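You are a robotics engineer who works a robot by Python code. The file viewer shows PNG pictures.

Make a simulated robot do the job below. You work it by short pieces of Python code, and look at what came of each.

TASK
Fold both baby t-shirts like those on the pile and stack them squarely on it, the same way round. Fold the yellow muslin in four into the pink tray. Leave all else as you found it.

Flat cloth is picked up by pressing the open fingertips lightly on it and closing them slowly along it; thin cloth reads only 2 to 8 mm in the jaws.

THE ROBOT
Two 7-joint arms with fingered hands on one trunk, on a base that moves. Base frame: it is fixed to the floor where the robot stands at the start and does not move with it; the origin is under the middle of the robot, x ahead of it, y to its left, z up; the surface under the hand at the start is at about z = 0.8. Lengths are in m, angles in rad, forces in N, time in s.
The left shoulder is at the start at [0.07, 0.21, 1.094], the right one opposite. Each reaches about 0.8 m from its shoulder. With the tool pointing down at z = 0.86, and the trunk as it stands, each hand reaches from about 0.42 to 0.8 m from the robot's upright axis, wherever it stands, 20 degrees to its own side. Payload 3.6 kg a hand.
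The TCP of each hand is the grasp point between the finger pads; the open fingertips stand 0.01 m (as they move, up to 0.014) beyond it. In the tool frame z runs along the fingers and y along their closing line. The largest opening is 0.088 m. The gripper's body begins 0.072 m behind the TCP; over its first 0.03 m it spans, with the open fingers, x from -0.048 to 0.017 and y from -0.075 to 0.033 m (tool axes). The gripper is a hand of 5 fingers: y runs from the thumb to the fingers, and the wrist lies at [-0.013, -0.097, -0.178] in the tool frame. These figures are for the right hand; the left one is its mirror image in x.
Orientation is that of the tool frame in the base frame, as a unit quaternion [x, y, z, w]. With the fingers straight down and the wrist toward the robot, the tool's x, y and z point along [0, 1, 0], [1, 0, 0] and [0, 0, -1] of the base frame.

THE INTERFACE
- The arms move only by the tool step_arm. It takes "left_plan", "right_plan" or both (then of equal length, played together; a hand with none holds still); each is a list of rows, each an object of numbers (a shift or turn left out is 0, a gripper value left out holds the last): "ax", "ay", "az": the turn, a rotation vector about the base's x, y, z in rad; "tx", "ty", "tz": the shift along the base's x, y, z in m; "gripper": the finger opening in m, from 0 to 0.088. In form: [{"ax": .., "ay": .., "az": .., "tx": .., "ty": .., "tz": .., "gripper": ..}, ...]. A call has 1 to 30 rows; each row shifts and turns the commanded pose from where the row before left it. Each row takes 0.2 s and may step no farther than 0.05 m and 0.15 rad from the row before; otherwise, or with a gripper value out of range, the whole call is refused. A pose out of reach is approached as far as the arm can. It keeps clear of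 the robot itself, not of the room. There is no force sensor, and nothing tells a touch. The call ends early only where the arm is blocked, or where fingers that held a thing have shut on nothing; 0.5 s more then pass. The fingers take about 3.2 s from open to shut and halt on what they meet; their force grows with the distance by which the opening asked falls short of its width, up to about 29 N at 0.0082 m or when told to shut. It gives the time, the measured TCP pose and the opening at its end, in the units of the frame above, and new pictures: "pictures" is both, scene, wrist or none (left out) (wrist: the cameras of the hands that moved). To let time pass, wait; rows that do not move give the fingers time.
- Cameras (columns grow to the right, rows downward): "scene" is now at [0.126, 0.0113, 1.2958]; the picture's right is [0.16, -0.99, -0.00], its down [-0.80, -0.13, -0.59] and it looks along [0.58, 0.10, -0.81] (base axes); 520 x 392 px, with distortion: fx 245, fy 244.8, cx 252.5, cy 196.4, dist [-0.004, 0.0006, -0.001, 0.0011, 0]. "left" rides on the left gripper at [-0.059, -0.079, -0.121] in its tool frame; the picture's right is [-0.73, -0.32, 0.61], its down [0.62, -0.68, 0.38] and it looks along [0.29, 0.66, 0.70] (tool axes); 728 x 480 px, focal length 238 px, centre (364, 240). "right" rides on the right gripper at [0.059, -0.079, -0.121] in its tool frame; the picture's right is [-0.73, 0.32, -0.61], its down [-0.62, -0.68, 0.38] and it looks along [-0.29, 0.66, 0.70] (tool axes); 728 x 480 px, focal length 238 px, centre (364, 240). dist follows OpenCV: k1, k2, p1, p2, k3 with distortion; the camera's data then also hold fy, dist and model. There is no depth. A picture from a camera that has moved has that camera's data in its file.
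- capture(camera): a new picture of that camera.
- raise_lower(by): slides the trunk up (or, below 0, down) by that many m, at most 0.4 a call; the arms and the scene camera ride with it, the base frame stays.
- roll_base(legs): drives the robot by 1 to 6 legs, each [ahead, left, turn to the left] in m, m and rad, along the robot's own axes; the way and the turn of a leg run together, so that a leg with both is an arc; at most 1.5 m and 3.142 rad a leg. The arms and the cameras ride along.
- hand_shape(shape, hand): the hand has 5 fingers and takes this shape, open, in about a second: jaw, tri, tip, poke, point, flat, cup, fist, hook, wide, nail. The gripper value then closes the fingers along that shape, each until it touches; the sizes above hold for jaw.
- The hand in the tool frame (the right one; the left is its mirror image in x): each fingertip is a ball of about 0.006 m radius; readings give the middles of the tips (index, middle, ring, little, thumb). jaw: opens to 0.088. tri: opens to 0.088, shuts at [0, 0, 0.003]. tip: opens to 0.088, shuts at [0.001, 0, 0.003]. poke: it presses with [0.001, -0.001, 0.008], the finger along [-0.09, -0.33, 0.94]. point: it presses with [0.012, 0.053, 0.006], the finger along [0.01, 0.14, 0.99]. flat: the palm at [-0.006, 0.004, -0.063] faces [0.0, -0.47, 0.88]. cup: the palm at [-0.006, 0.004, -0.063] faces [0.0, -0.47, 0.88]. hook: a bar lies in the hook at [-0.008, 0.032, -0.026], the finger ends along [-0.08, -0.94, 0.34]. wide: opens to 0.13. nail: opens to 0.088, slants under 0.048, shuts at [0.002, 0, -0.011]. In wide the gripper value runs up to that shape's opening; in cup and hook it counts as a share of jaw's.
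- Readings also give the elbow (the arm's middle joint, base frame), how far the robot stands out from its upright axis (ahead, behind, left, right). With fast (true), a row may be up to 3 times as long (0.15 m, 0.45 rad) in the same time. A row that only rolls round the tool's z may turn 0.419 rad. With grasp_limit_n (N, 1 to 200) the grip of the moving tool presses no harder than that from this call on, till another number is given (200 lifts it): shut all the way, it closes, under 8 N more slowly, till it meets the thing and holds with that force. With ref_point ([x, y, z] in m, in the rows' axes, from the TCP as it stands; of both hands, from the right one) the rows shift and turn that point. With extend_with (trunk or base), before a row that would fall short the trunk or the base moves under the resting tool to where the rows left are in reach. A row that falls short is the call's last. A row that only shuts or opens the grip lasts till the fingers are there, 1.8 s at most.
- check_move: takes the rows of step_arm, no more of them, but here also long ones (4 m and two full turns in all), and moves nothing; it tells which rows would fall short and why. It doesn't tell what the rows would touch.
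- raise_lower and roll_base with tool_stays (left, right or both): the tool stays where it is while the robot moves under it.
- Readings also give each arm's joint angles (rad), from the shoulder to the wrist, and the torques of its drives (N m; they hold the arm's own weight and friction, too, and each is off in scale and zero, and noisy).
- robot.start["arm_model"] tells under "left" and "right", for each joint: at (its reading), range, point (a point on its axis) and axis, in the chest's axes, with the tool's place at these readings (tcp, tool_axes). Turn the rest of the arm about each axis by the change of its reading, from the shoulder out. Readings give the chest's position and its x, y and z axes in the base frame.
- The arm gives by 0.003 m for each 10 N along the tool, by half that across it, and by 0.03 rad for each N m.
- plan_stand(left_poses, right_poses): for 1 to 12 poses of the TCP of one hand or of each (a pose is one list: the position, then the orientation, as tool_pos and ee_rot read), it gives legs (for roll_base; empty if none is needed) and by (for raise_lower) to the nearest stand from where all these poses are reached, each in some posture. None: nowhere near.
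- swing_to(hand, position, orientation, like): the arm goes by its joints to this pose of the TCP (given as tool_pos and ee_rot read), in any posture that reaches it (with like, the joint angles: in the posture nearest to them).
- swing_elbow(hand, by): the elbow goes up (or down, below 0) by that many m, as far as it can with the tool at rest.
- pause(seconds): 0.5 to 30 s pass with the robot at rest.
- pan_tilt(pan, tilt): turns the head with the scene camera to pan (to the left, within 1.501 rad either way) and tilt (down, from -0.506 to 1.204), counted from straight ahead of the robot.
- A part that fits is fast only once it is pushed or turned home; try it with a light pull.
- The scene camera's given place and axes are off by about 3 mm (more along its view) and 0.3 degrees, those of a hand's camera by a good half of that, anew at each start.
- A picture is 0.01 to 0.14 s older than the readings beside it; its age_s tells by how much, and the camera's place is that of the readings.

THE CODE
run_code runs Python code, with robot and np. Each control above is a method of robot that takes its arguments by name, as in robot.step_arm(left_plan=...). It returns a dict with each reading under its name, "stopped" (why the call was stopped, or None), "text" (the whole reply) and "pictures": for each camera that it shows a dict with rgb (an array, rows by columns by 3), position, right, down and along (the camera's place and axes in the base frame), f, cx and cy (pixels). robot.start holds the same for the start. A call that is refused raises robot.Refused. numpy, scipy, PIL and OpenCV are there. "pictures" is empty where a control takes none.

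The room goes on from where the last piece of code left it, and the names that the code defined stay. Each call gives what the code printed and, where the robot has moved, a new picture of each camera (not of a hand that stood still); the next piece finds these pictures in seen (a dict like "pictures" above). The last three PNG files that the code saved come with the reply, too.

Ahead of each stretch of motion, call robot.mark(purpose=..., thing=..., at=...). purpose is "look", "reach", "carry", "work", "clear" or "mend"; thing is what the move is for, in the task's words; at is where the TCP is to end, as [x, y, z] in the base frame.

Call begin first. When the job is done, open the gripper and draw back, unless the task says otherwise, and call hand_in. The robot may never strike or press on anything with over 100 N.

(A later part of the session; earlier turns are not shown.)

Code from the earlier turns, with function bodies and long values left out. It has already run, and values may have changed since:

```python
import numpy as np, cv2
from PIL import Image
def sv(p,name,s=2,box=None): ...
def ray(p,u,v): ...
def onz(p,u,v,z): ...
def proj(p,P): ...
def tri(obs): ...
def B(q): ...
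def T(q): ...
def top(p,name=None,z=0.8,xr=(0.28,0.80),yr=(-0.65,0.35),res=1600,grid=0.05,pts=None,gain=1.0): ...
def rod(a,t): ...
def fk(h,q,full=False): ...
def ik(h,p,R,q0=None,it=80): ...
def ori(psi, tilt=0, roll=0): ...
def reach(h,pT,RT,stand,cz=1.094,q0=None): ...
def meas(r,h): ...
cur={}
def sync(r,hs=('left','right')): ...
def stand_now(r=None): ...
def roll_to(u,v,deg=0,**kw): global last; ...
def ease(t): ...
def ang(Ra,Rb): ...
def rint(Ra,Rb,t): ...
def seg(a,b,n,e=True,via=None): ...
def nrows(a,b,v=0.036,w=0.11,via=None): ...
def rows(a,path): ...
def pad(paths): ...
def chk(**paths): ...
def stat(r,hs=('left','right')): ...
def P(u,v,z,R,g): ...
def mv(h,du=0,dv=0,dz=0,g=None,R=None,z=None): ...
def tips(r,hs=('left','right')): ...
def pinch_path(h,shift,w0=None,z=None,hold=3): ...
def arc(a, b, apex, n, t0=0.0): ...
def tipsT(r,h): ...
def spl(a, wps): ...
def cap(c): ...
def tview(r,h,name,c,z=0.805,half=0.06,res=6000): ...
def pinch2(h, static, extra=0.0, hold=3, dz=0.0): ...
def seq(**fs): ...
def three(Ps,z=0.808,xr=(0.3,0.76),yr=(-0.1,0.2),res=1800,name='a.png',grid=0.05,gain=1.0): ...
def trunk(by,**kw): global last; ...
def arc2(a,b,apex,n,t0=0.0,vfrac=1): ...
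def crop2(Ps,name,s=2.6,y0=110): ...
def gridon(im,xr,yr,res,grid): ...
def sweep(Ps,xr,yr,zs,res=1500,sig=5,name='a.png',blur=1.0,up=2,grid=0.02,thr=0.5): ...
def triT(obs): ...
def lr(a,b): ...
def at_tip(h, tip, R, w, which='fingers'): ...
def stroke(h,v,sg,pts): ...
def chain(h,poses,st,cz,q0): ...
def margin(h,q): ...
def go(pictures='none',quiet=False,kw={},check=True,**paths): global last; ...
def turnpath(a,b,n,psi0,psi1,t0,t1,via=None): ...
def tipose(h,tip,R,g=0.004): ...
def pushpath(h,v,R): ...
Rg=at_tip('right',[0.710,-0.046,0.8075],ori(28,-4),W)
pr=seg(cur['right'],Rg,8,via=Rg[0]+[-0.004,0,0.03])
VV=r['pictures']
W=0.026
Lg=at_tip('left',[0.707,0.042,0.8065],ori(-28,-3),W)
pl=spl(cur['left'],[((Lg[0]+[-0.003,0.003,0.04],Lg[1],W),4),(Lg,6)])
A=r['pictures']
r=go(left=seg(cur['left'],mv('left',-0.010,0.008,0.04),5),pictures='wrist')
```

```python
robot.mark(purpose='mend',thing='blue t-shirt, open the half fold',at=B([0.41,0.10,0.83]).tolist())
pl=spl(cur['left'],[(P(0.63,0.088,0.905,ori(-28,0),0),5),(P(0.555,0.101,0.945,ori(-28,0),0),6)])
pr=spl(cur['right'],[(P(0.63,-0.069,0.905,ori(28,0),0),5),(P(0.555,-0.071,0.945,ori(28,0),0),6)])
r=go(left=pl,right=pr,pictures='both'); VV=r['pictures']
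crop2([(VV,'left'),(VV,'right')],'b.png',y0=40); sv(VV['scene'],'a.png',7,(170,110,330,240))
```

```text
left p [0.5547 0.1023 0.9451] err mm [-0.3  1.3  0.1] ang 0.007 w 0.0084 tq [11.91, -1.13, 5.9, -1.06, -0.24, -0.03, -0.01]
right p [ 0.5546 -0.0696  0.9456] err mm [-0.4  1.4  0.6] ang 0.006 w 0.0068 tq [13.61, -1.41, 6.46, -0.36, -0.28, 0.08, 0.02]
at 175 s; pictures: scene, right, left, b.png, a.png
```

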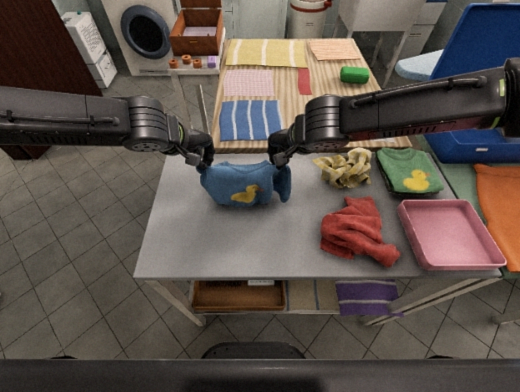

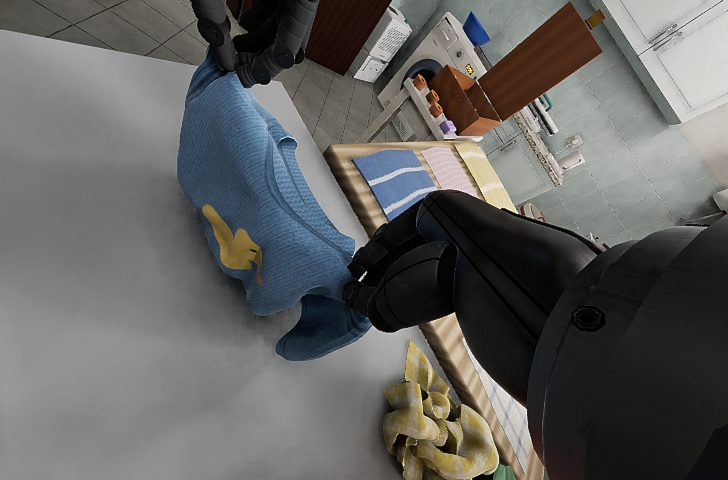

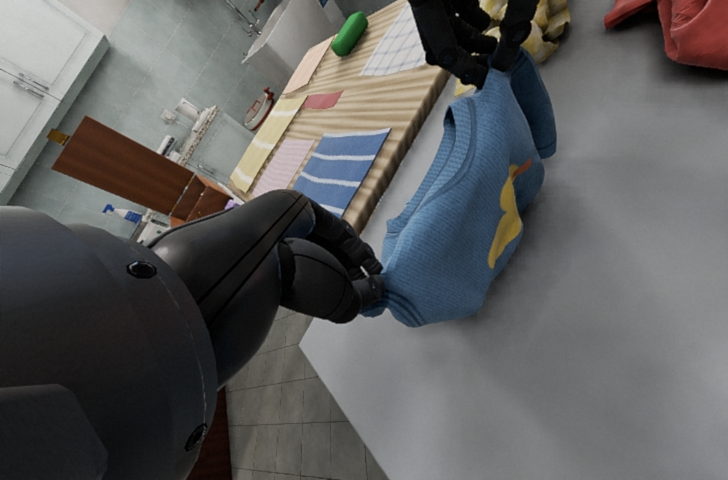

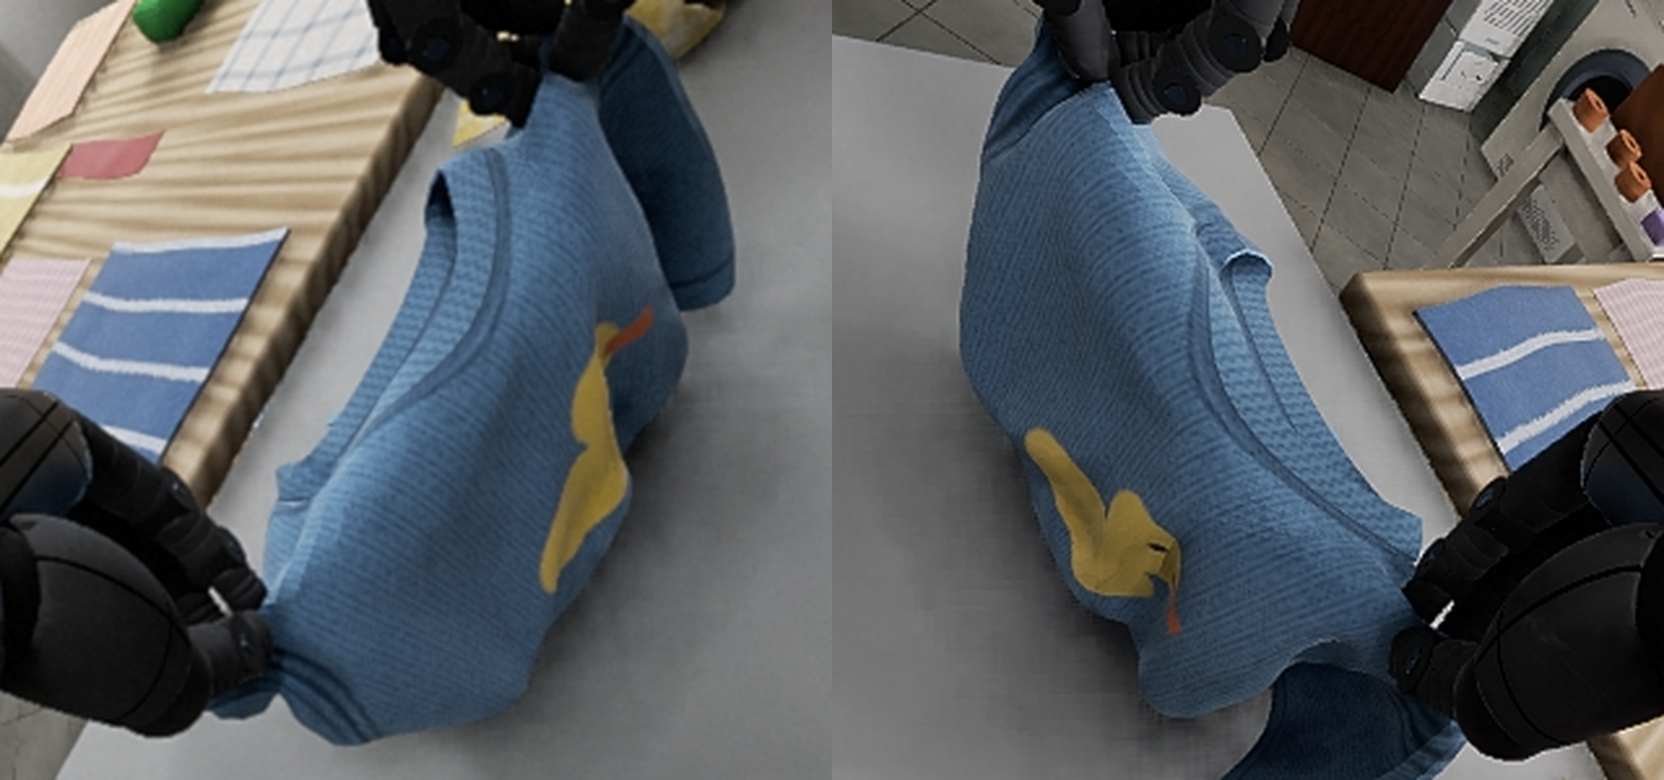

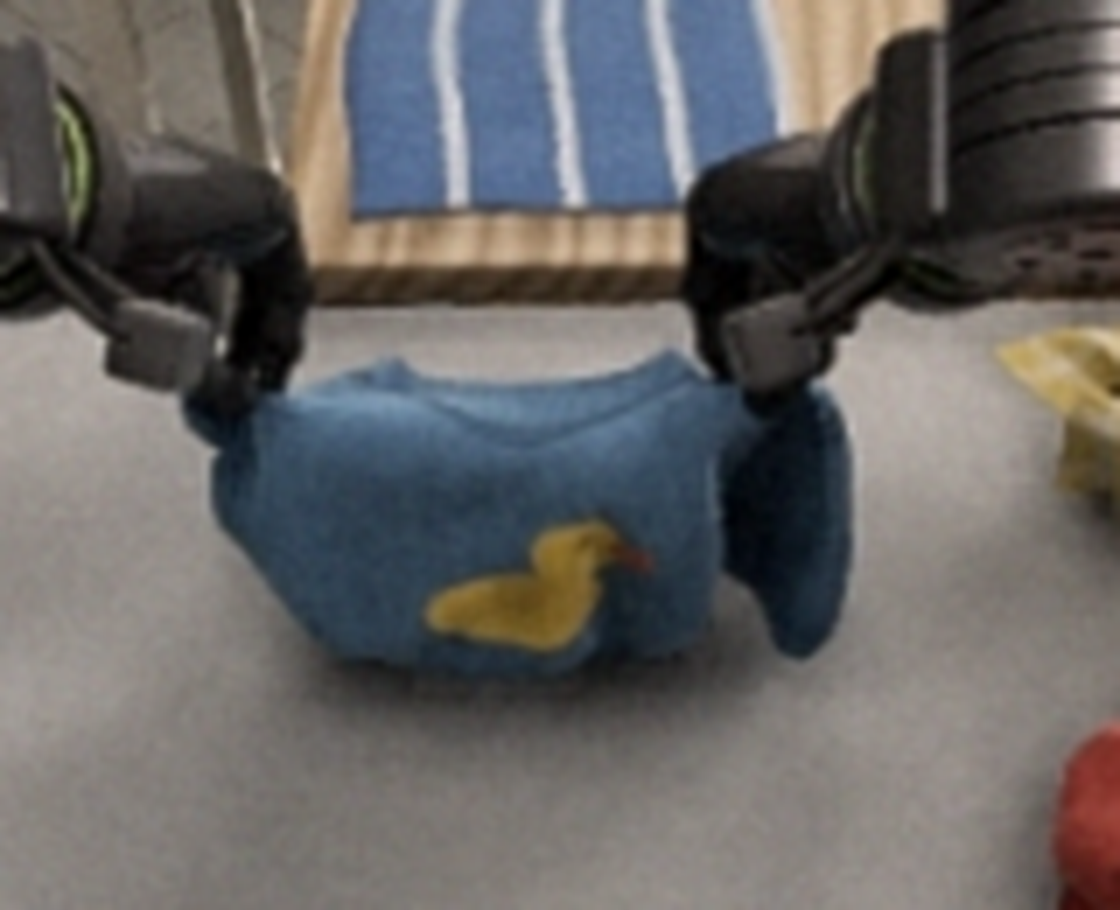

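```python
pl=spl(cur['left'],[(P(0.475,0.103,0.905,ori(-32,0),0),5),(P(0.41,0.103,0.835,ori(-38,5),0),6)])
pr=spl(cur['right'],[(P(0.475,-0.072,0.905,ori(32,0),0),5),(P(0.41,-0.072,0.835,ori(38,5),0),6)])
r=go(left=pl,right=pr,pictures='both'); VV=r['pictures']
crop2([(VV,'left'),(VV,'right')],'b.png',y0=40); top(VV['scene'],'a.png',z=0.81,xr=(0.3,0.76),yr=(-0.2,0.27),res=2200);
```

```text
left p [0.4097 0.1043 0.8356] err mm [-0.3  1.3  0.6] ang 0.005 w 0.0084 tq [8.42, 1.28, 4.0, 2.08, -0.38, -0.08, -0.01]
right p [ 0.4096 -0.0704  0.8352] err mm [-0.4  1.6  0.2] ang 0.003 w 0.0068 tq [10.58, 0.15, 5.27, 2.37, -0.24, 0.01, -0.01]
at 178 s; pictures: scene, right, left, b.png, a.png
```

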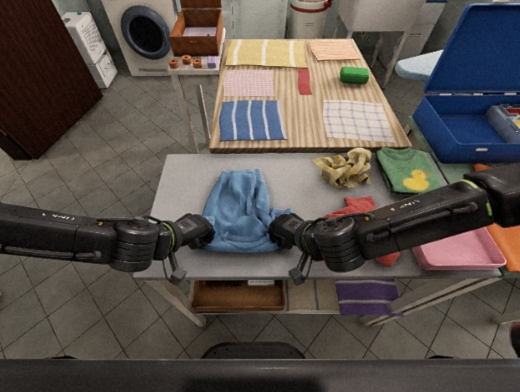

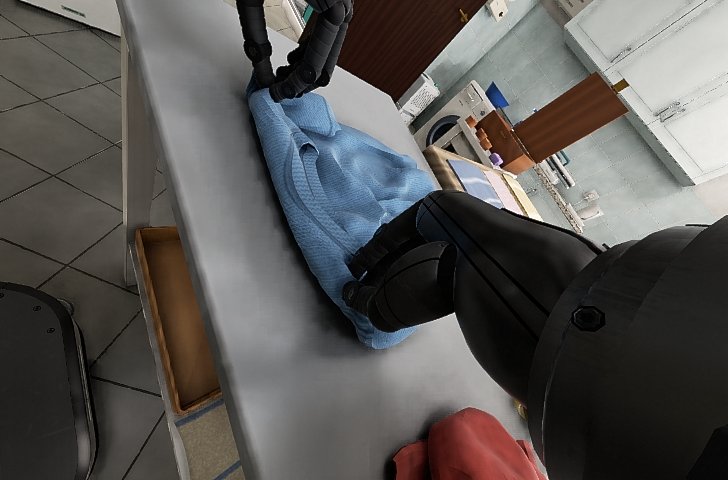

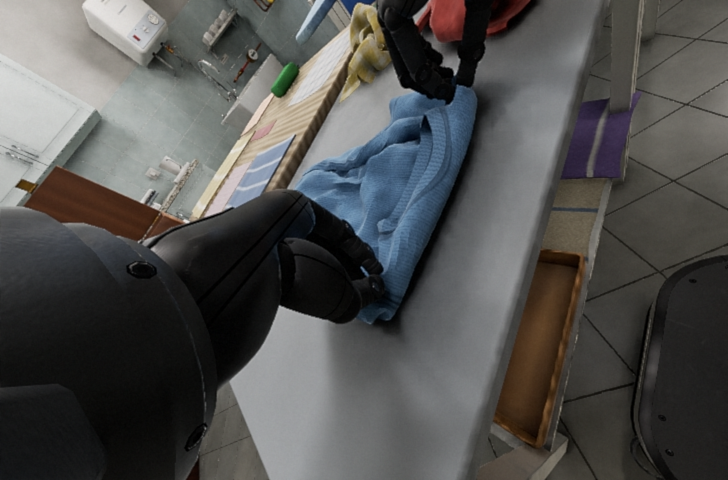

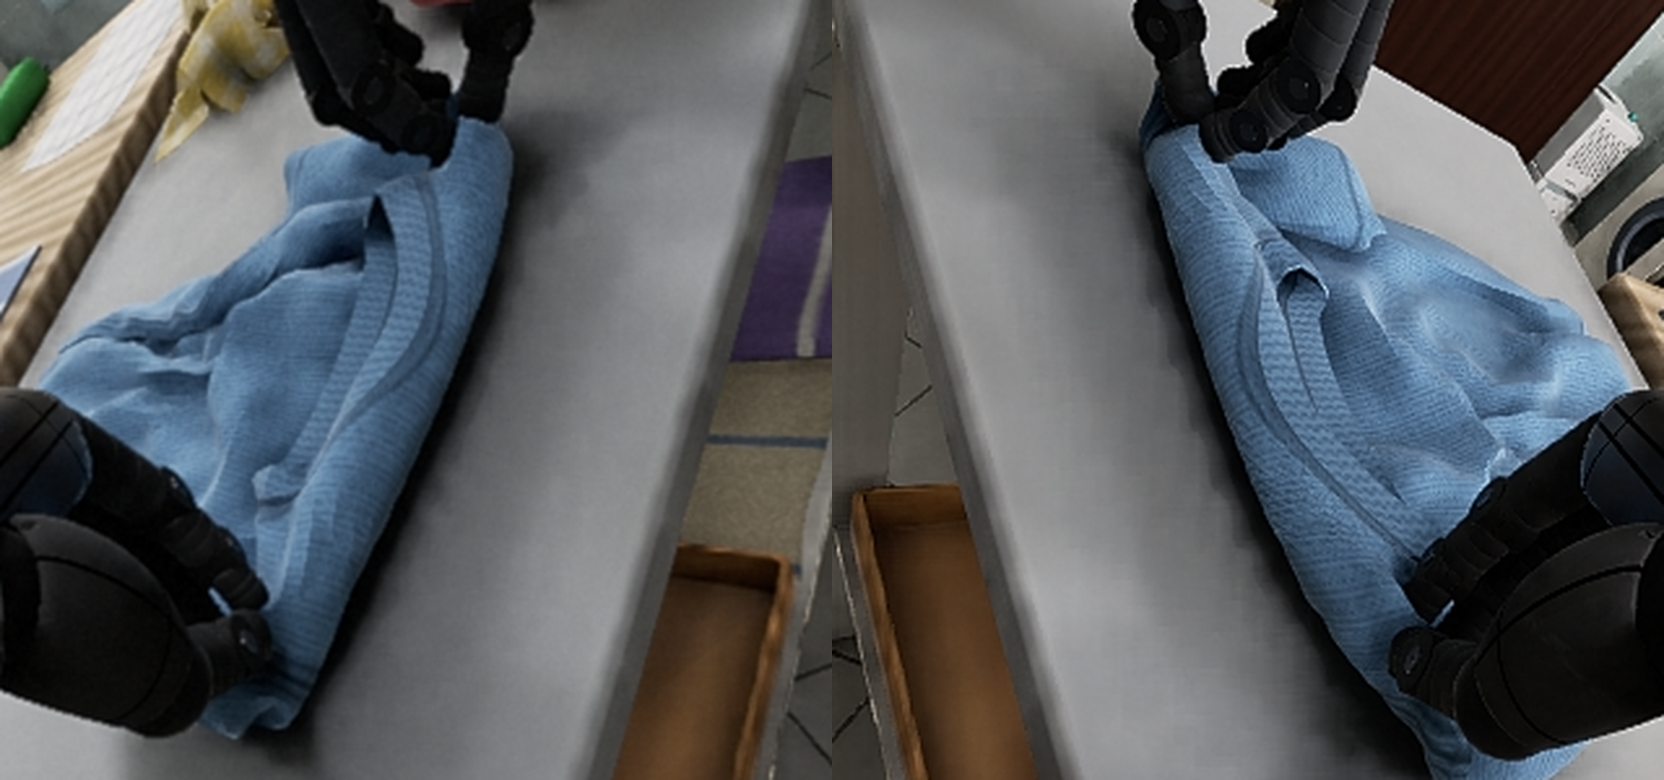

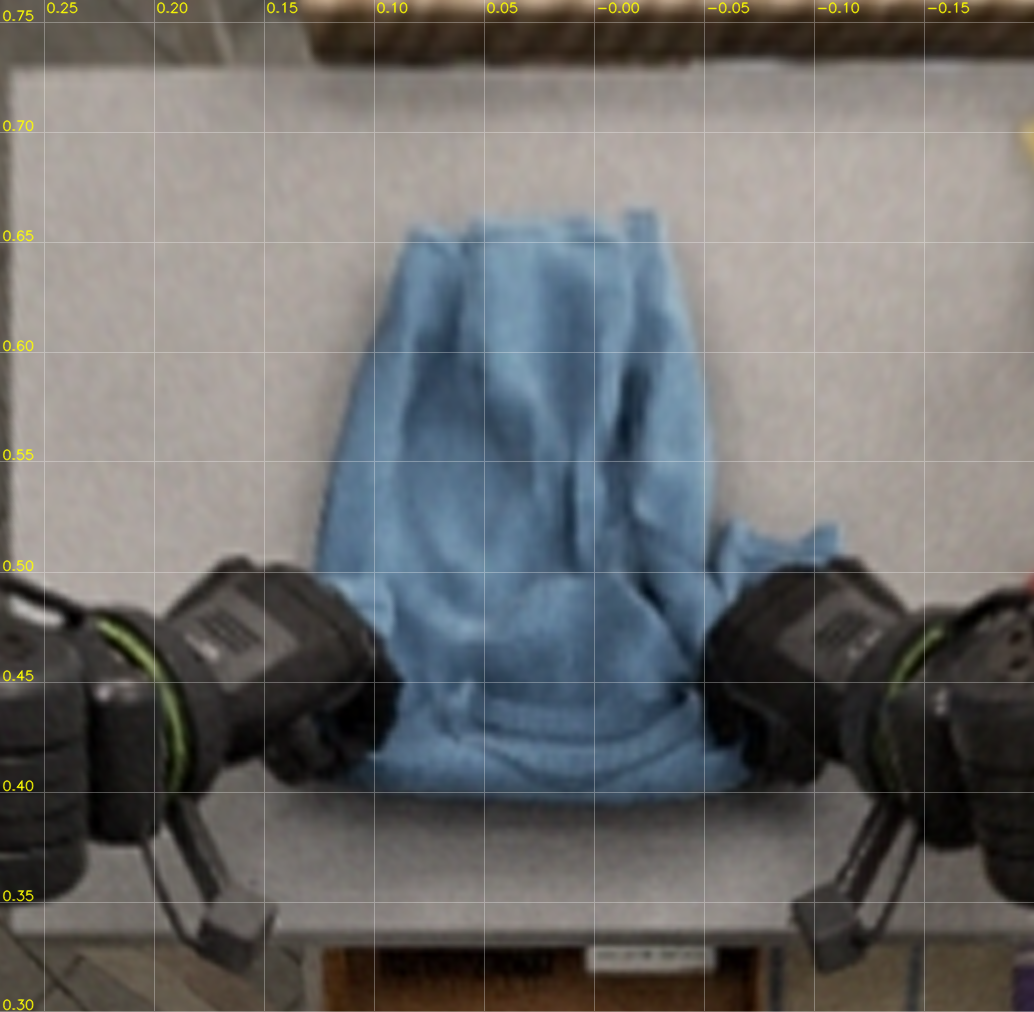

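```python
robot.mark(purpose='mend',thing='blue t-shirt, hem corners',at=B([0.66,0.11,0.88]).tolist())
pl=spl(cur['left'],[(P(0.402,0.108,0.838,ori(-38,0),0.028),4),(P(0.40,0.112,0.885,ori(-38,-5),0.028),3),(P(0.55,0.115,0.91,ori(-38,-15),0.028),6),(P(0.675,0.11,0.885,ori(-38,-22),0.028),6)])
pr=spl(cur['right'],[(P(0.402,-0.077,0.838,ori(38,0),0.028),4),(P(0.40,-0.08,0.885,ori(38,-5),0.028),3),(P(0.55,-0.07,0.91,ori(38,-15),0.028),6),(P(0.675,-0.05,0.885,ori(38,-22),0.028),6)])
r=go(left=pl,right=pr,pictures='both'); VV=r['pictures']
crop2([(VV,'left'),(VV,'right')],'b.png',y0=60)
out=sweep([VV['left'],VV['right']],(0.52,0.70),(-0.07,0.13),np.arange(0.795,0.865,0.001),res=2000,sig=5)
```

```text
left p [0.6748 0.1114 0.885 ] err mm [-0.2  1.4  0. ] ang 0.004 w 0.0266 tq [17.52, 0.65, 3.98, -1.06, -0.09, 0.2, 0.06]
right p [ 0.6751 -0.0483  0.8854] err mm [0.1 1.7 0.4] ang 0.002 w 0.0284 tq [18.3, -0.43, 4.52, -0.52, -0.01, 0.32, 0.08]
at 182 s; pictures: scene, right, left, b.png, a.png
```

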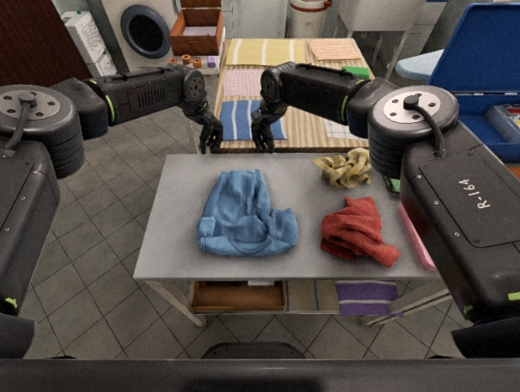

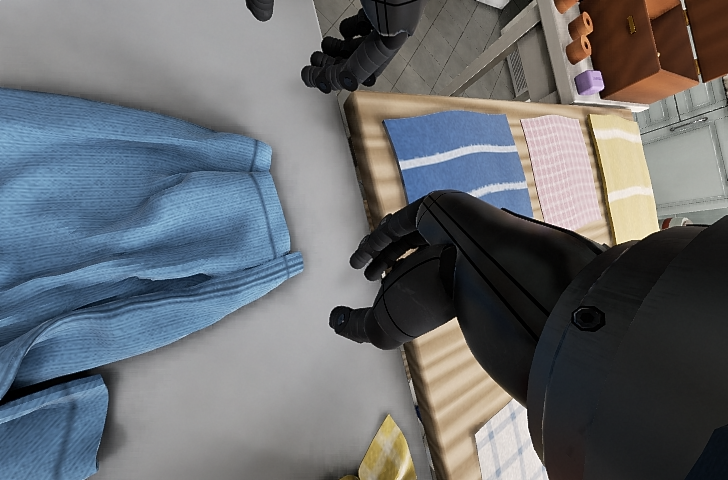

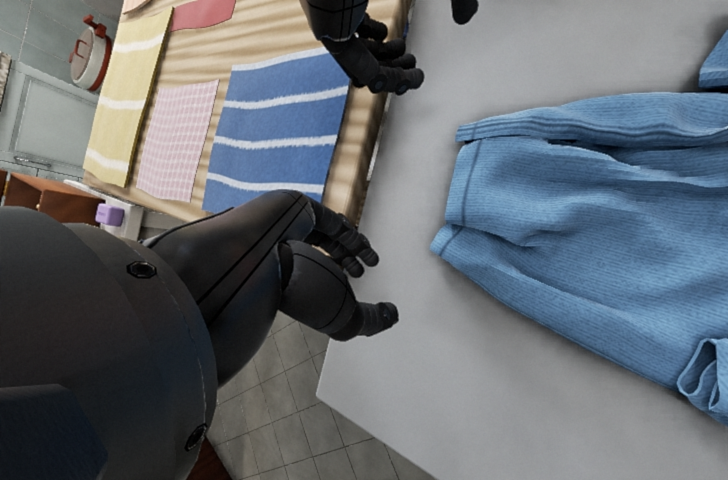

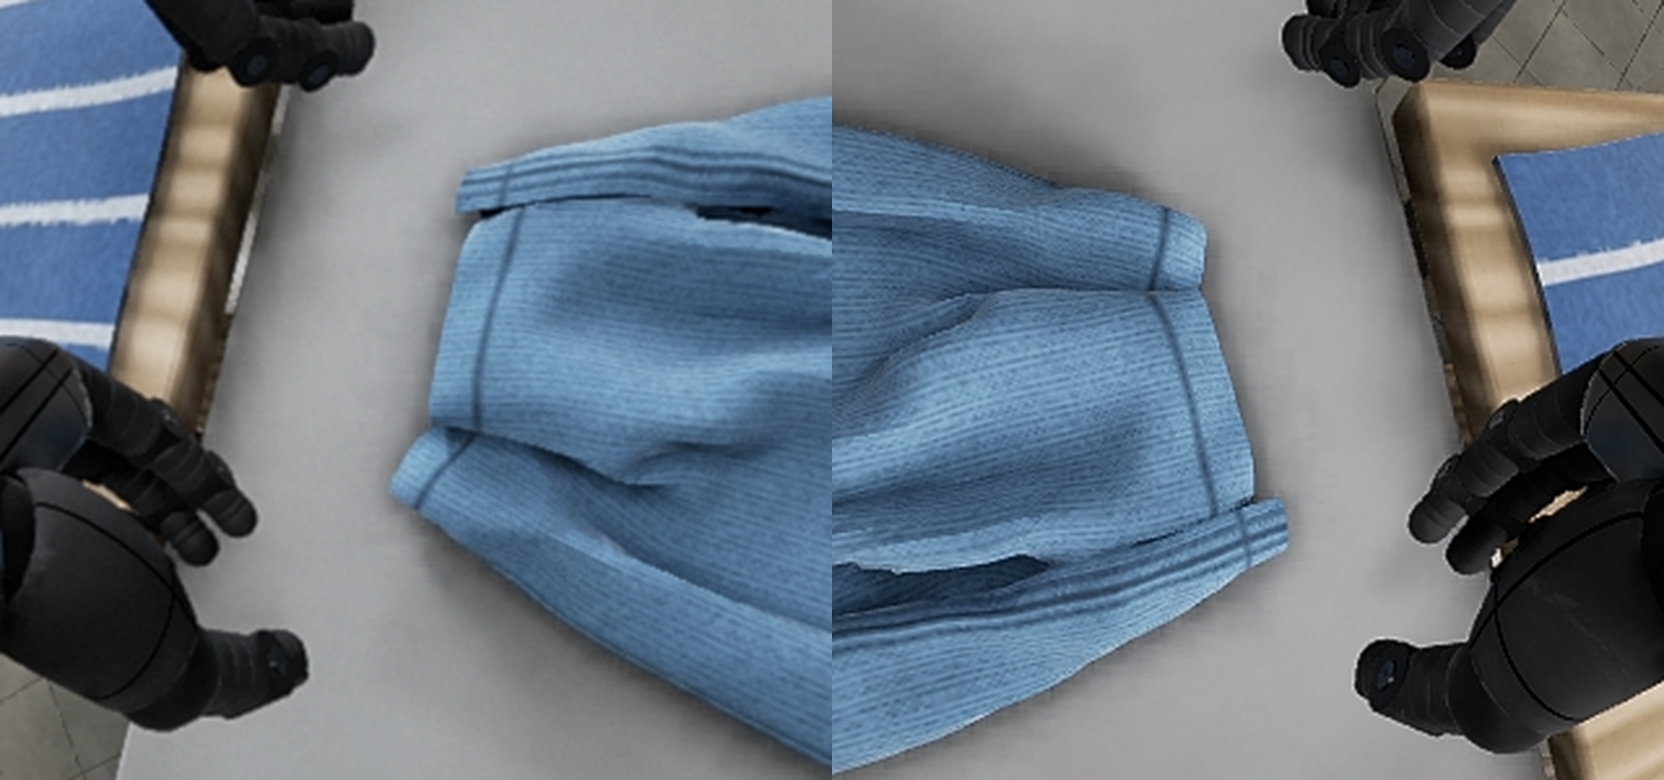

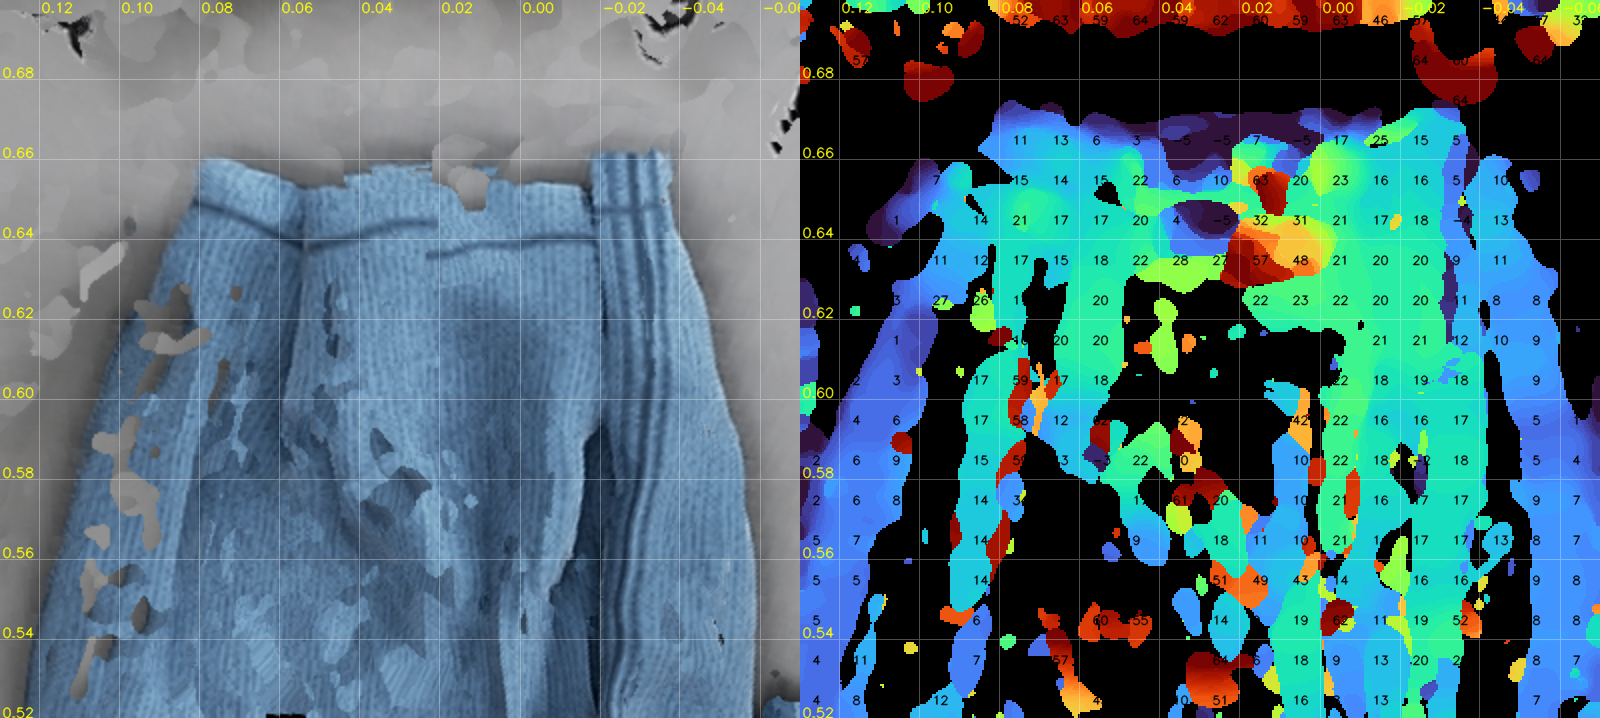

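```python
Lg=at_tip('left',[0.642,0.058,0.810],ori(-72,4),0.032); Rg=at_tip('right',[0.643,-0.013,0.8135],ori(72,9),0.024)
def down(h,G,n1=7,n2=5,hz=0.04):
    return spl(cur[h],[((G[0]+[0,0,hz],G[1],G[2]),n1),(G,n2)])
pl=down('left',Lg); pr=down('right',Rg)
chk(left=pl,right=pr);
```

```text
every row is in reach
left fingertips at the last pose, as now bent (base frame): [[0.599, 0.219, 0.81], [0.611, 0.226, 0.81], [0.622, 0.234, 0.813], [0.634, 0.24, 0.823], [0.581, 0.256, 0.807]]
right fingertips at the last pose, as now bent (base frame): [[0.618, 0.154, 0.814], [0.632, 0.153, 0.814], [0.646, 0.152, 0.816], [0.658, 0.152, 0.827], [0.621, 0.113, 0.808]]
at 182 s; pictures: scene
```

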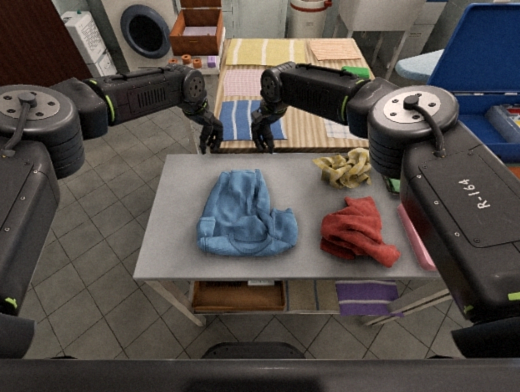

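```python
r=go(right=pr,left=seg(cur['left'],(Lg[0]+[0,0.015,0.045],Lg[1],Lg[2]),12))
r=go(right=pinch2('right',None,hold=4),pictures='wrist'); A=r['pictures']
r=go(right=seg(cur['right'],mv('right',0,-0.02,0.012),6),left=seg(cur['left'],Lg,6,via=Lg[0]+[0,0,0.025]))
r=go(left=pinch2('left',None,hold=4),pictures='wrist'); A2=r['pictures']
r=go(left=seg(cur['left'],P(0.635,0.12,0.865,ori(-62,0),0),6),right=seg(cur['right'],P(0.635,-0.08,0.865,ori(62,0),0),6),pictures='wrist')
crop2([(A2,'left'),(A,'right')],'a.png');crop2([(r['pictures'],'left'),(r['pictures'],'right')],'b.png')
```

```text
right p [ 0.6357 -0.0288  0.8135] err mm [ 0.2  0.9 -0.1] ang 0.007 w 0.0249 tq [15.14, -0.51, 5.87, 1.77, 0.18, 0.36, 0.04]
left p [0.633  0.0949 0.8557] err mm [-0.2  1.5 -0.8] ang 0.003 w 0.0308 tq [14.84, 0.46, 5.91, 0.55, 0.34, 0.12, 0.05]
right p [ 0.6357 -0.0287  0.8132] err mm [ 0.2  1.  -0.4] ang 0.009 w 0.0081 tq [15.79, -0.56, 6.13, 1.5, 0.23, 0.32, 0.02]
right p [ 0.6353 -0.0488  0.8253] err mm [-0.2  1.  -0.3] ang 0.008 w 0.0057 tq [15.62, -0.02, 6.6, 1.74, 0.23, 0.29, 0.07]
left p [0.6335 0.0799 0.8116] err mm [0.3 1.4 0.1] ang 0.001 w 0.0308 tq [14.16, 0.36, 4.96, 0.8, 0.15, 0.18, 0.0]
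left p [0.6336 0.08   0.8111] err mm [ 0.4  1.5 -0.4] ang 0.003 w 0.0121 tq [15.25, 1.02, 5.38, 0.74, 0.25, 0.24, 0.05]
left p [0.6354 0.1213 0.8645] err mm [ 0.4  1.3 -0.5] ang 0.004 w 0.0121 tq [15.58, 0.37, 5.8, 0.38, 0.11, 0.2, 0.04]
right p [ 0.6352 -0.0792  0.8647] err mm [ 0.2  0.8 -0.3] ang 0.006 w 0.0055 tq [16.6, -1.17, 6.63, 0.66, 0.1, 0.39, 0.09]
at 194 s; pictures: scene, right, left, a.png, b.png
```

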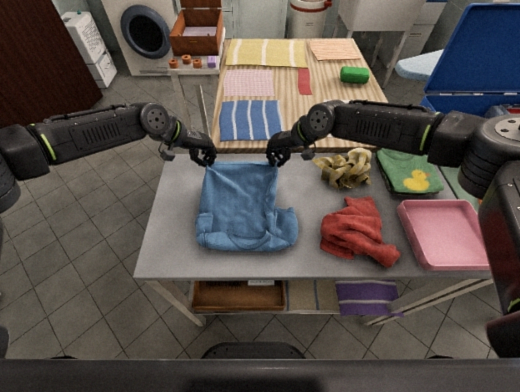

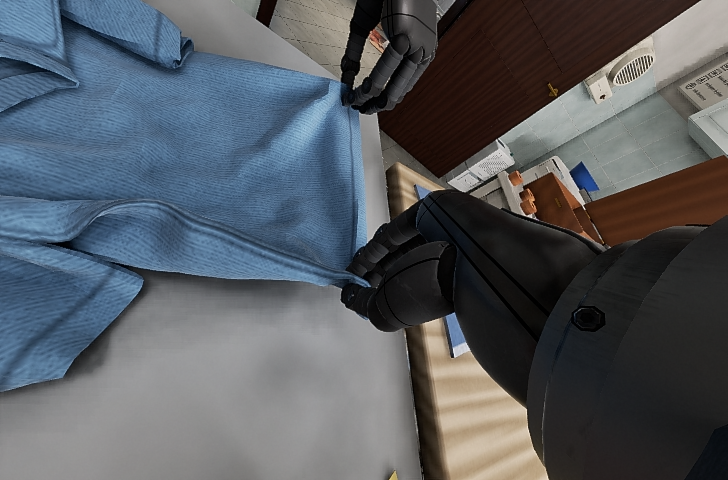

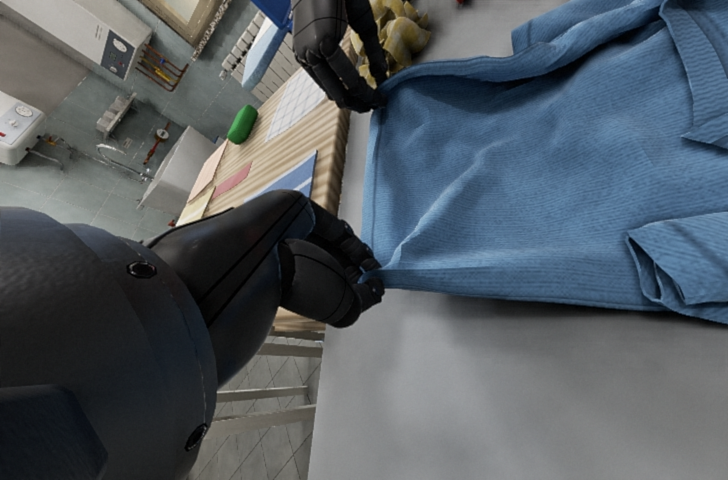

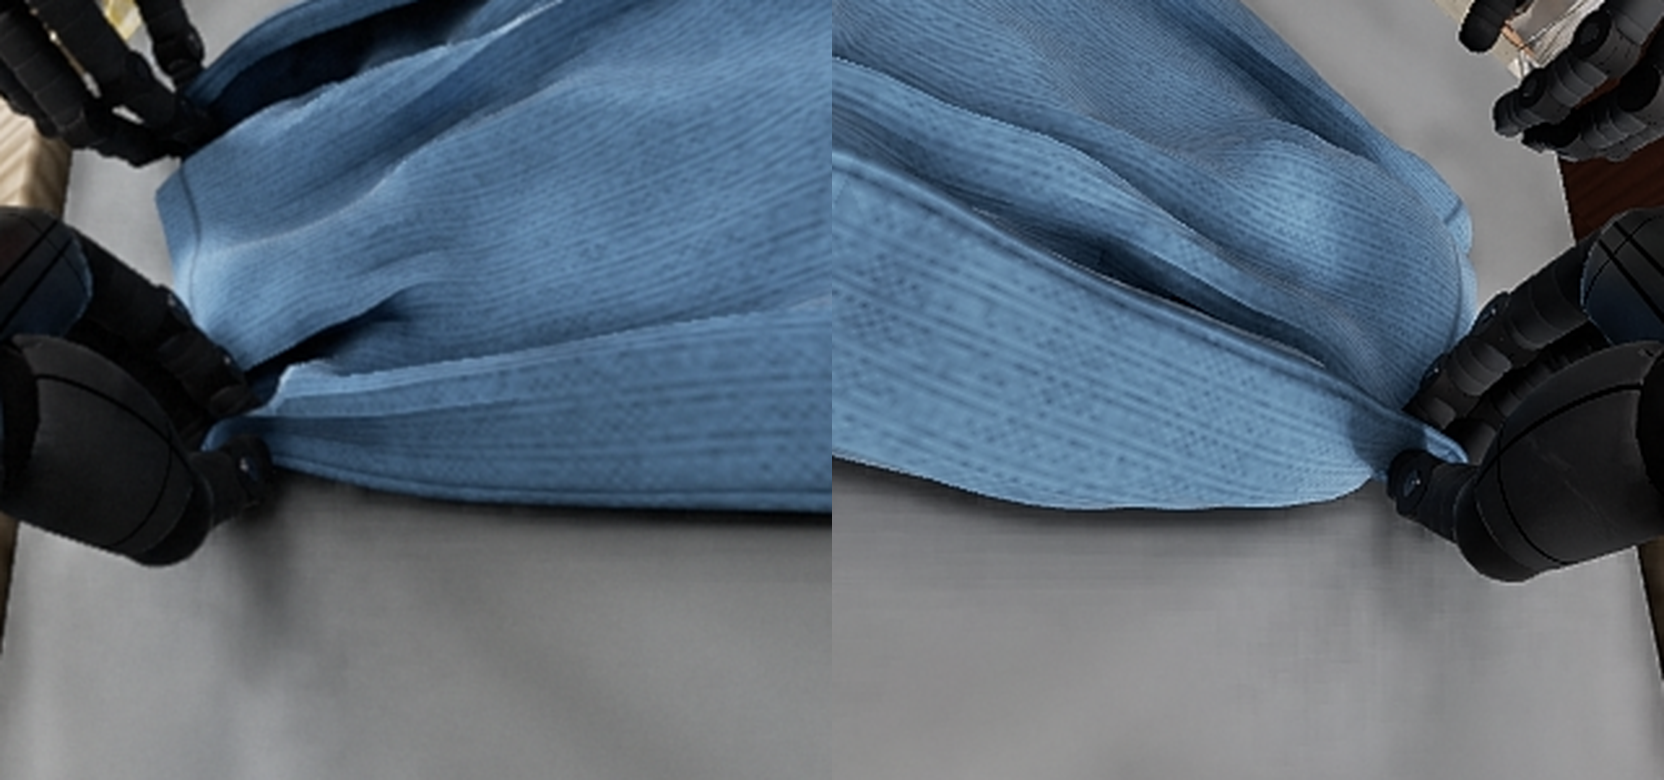

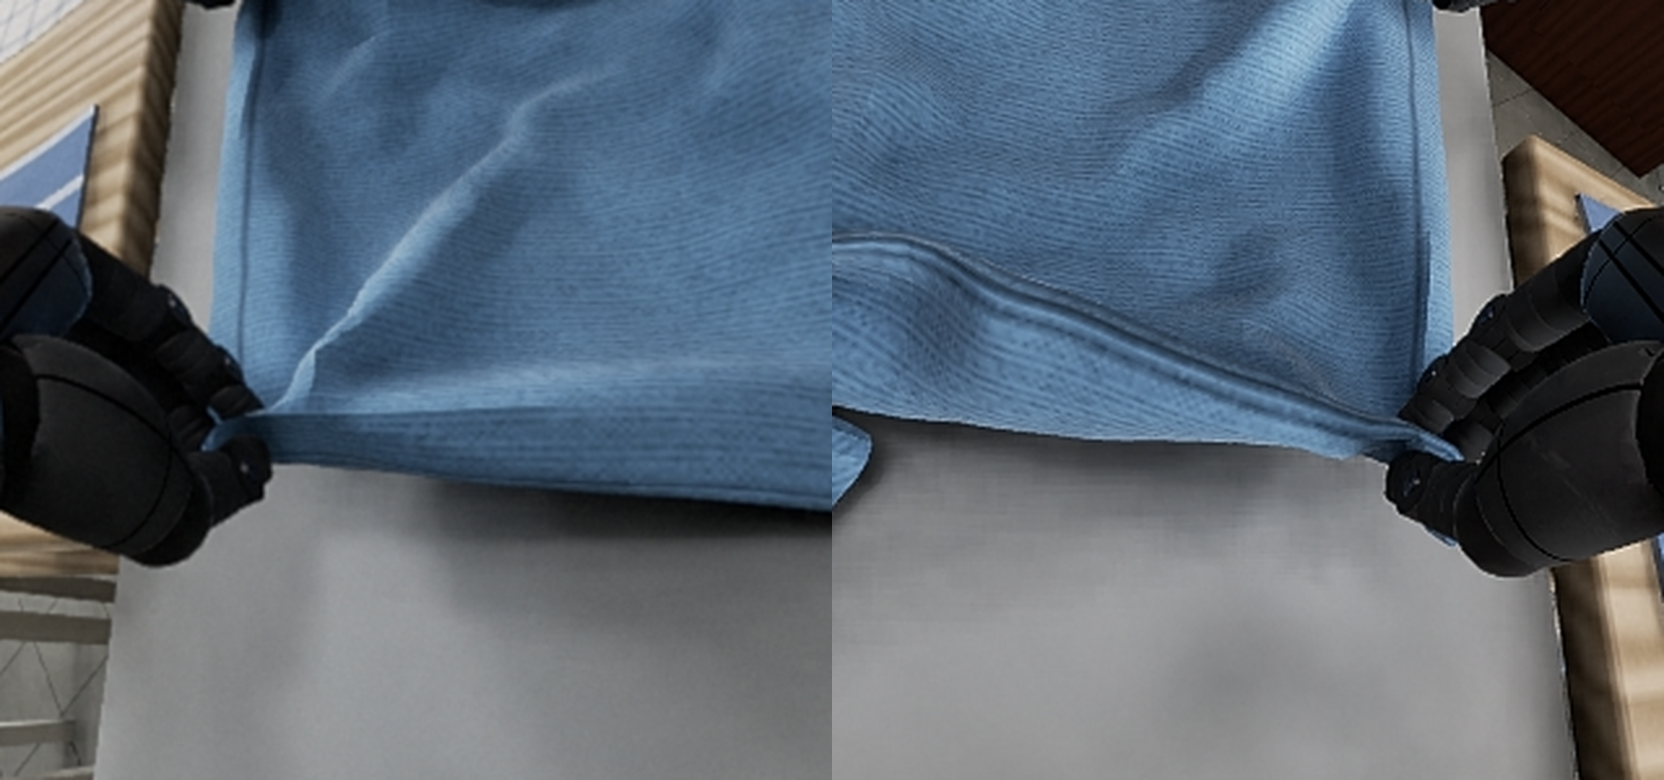

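```python
def both(u,vc,hw,z,psi,tl,g=0.0): return P(u,vc+hw,z,ori(-psi,tl),g),P(u,vc-hw,z,ori(psi,tl),g)
def two(wps):
    return dict(left=spl(cur['left'],[(b[0],n) for b,n in wps]),right=spl(cur['right'],[(b[1],n) for b,n in wps]))
robot.mark(purpose='mend',thing='blue t-shirt, shake out and spread',at=B([0.45,0.14,1.16]).tolist())
pp=two([(both(0.57,0.03,0.103,0.98,58,5),6),(both(0.49,0.04,0.104,1.09,55,12),6),(both(0.45,0.043,0.104,1.17,55,18),5)])
r=go(**pp)
r=roll_to(-0.06,0.04,0); stat(r)
sv(r['pictures']['scene'],'a.png',4,(130,60,400,330))
```

```text
left p [0.4501 0.1488 1.169 ] err mm [ 0.1  1.8 -1. ] ang 0.004 w 0.0121 tq [6.98, -2.92, 5.18, -1.63, 0.02, 0.61, 0.01]
right p [ 0.4507 -0.0596  1.1697] err mm [ 0.7  1.4 -0.3] ang 0.007 w 0.0055 tq [10.09, -4.02, 6.24, -2.05, -0.1, 0.51, 0.01]
stand [-0.0613  0.0398 -0.1146] None
left p [0.3486 0.1981 1.1702] err mm [0. 0. 0.] ang 0.000 w 0.0121 tq [6.97, -4.11, 4.65, -1.68, -0.02, 0.66, 0.01]
right p [ 0.3509 -0.01    1.1708] err mm [0. 0. 0.] ang 0.000 w 0.0055 tq [9.14, -3.92, 5.67, -2.14, -0.09, 0.67, 0.02]
at 200 s; pictures: scene, right, left, a.png
```

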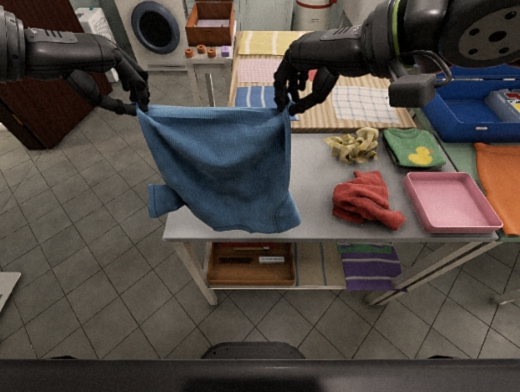

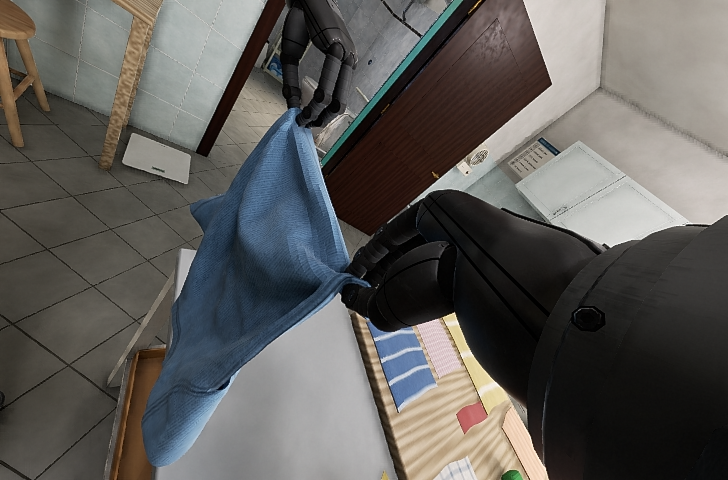

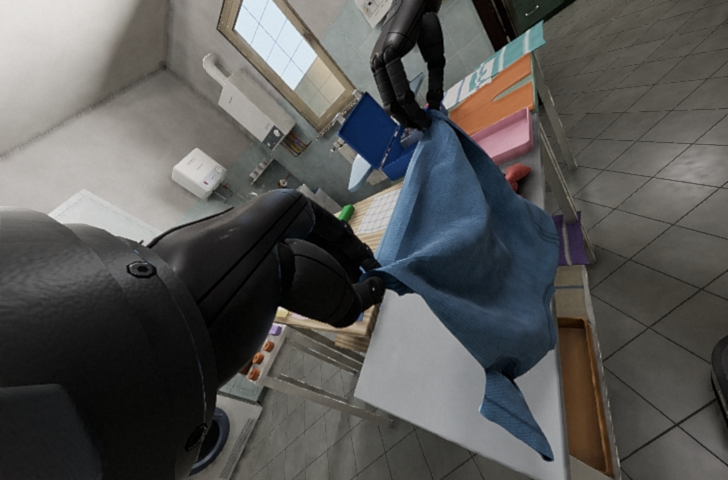

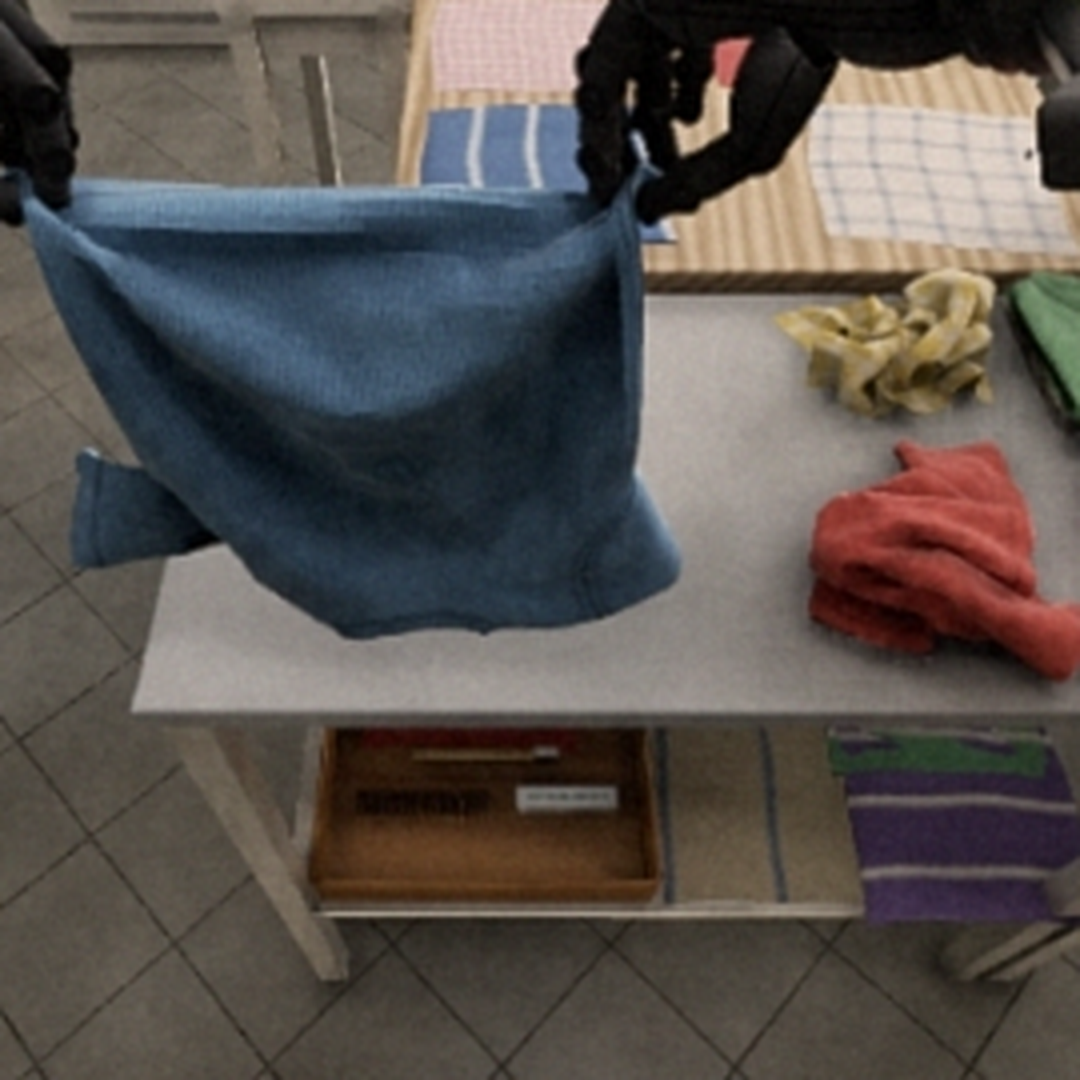

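```python
r=roll_to(-0.135,0.04,0); stat(r)
pp=two([(both(0.275,0.05,0.104,1.08,55,12),4),(both(0.285,0.047,0.104,0.95,55,8),5),(both(0.33,0.045,0.104,0.875,55,8),4),(both(0.40,0.045,0.104,0.838,55,8),4),(both(0.48,0.045,0.104,0.828,55,8),4)])
r=go(**pp,pictures='both')
sv(r['pictures']['scene'],'a.png',4,(130,60,400,330))
```

```text
stand [-0.134   0.0386  0.1719] None
left p [0.2723 0.1978 1.1708] err mm [0. 0. 0.] ang 0.000 w 0.0121 tq [6.69, -3.99, 4.84, -1.78, -0.07, 0.62, 0.01]
right p [ 0.2751 -0.0104  1.1712] err mm [0. 0. 0.] ang 0.000 w 0.0055 tq [9.01, -4.07, 5.72, -1.99, -0.11, 0.68, 0.03]
left p [0.4823 0.1483 0.8269] err mm [ 2.3 -0.7 -1.1] ang 0.004 w 0.0121 tq [15.62, 1.53, 5.33, 0.84, 0.04, 0.47, 0.09]
right p [ 0.4826 -0.0598  0.8267] err mm [ 2.6 -0.8 -1.3] ang 0.003 w 0.0055 tq [15.36, -0.71, 6.8, 0.47, 0.07, 0.6, 0.03]
at 211 s; pictures: scene, right, left, a.png
```

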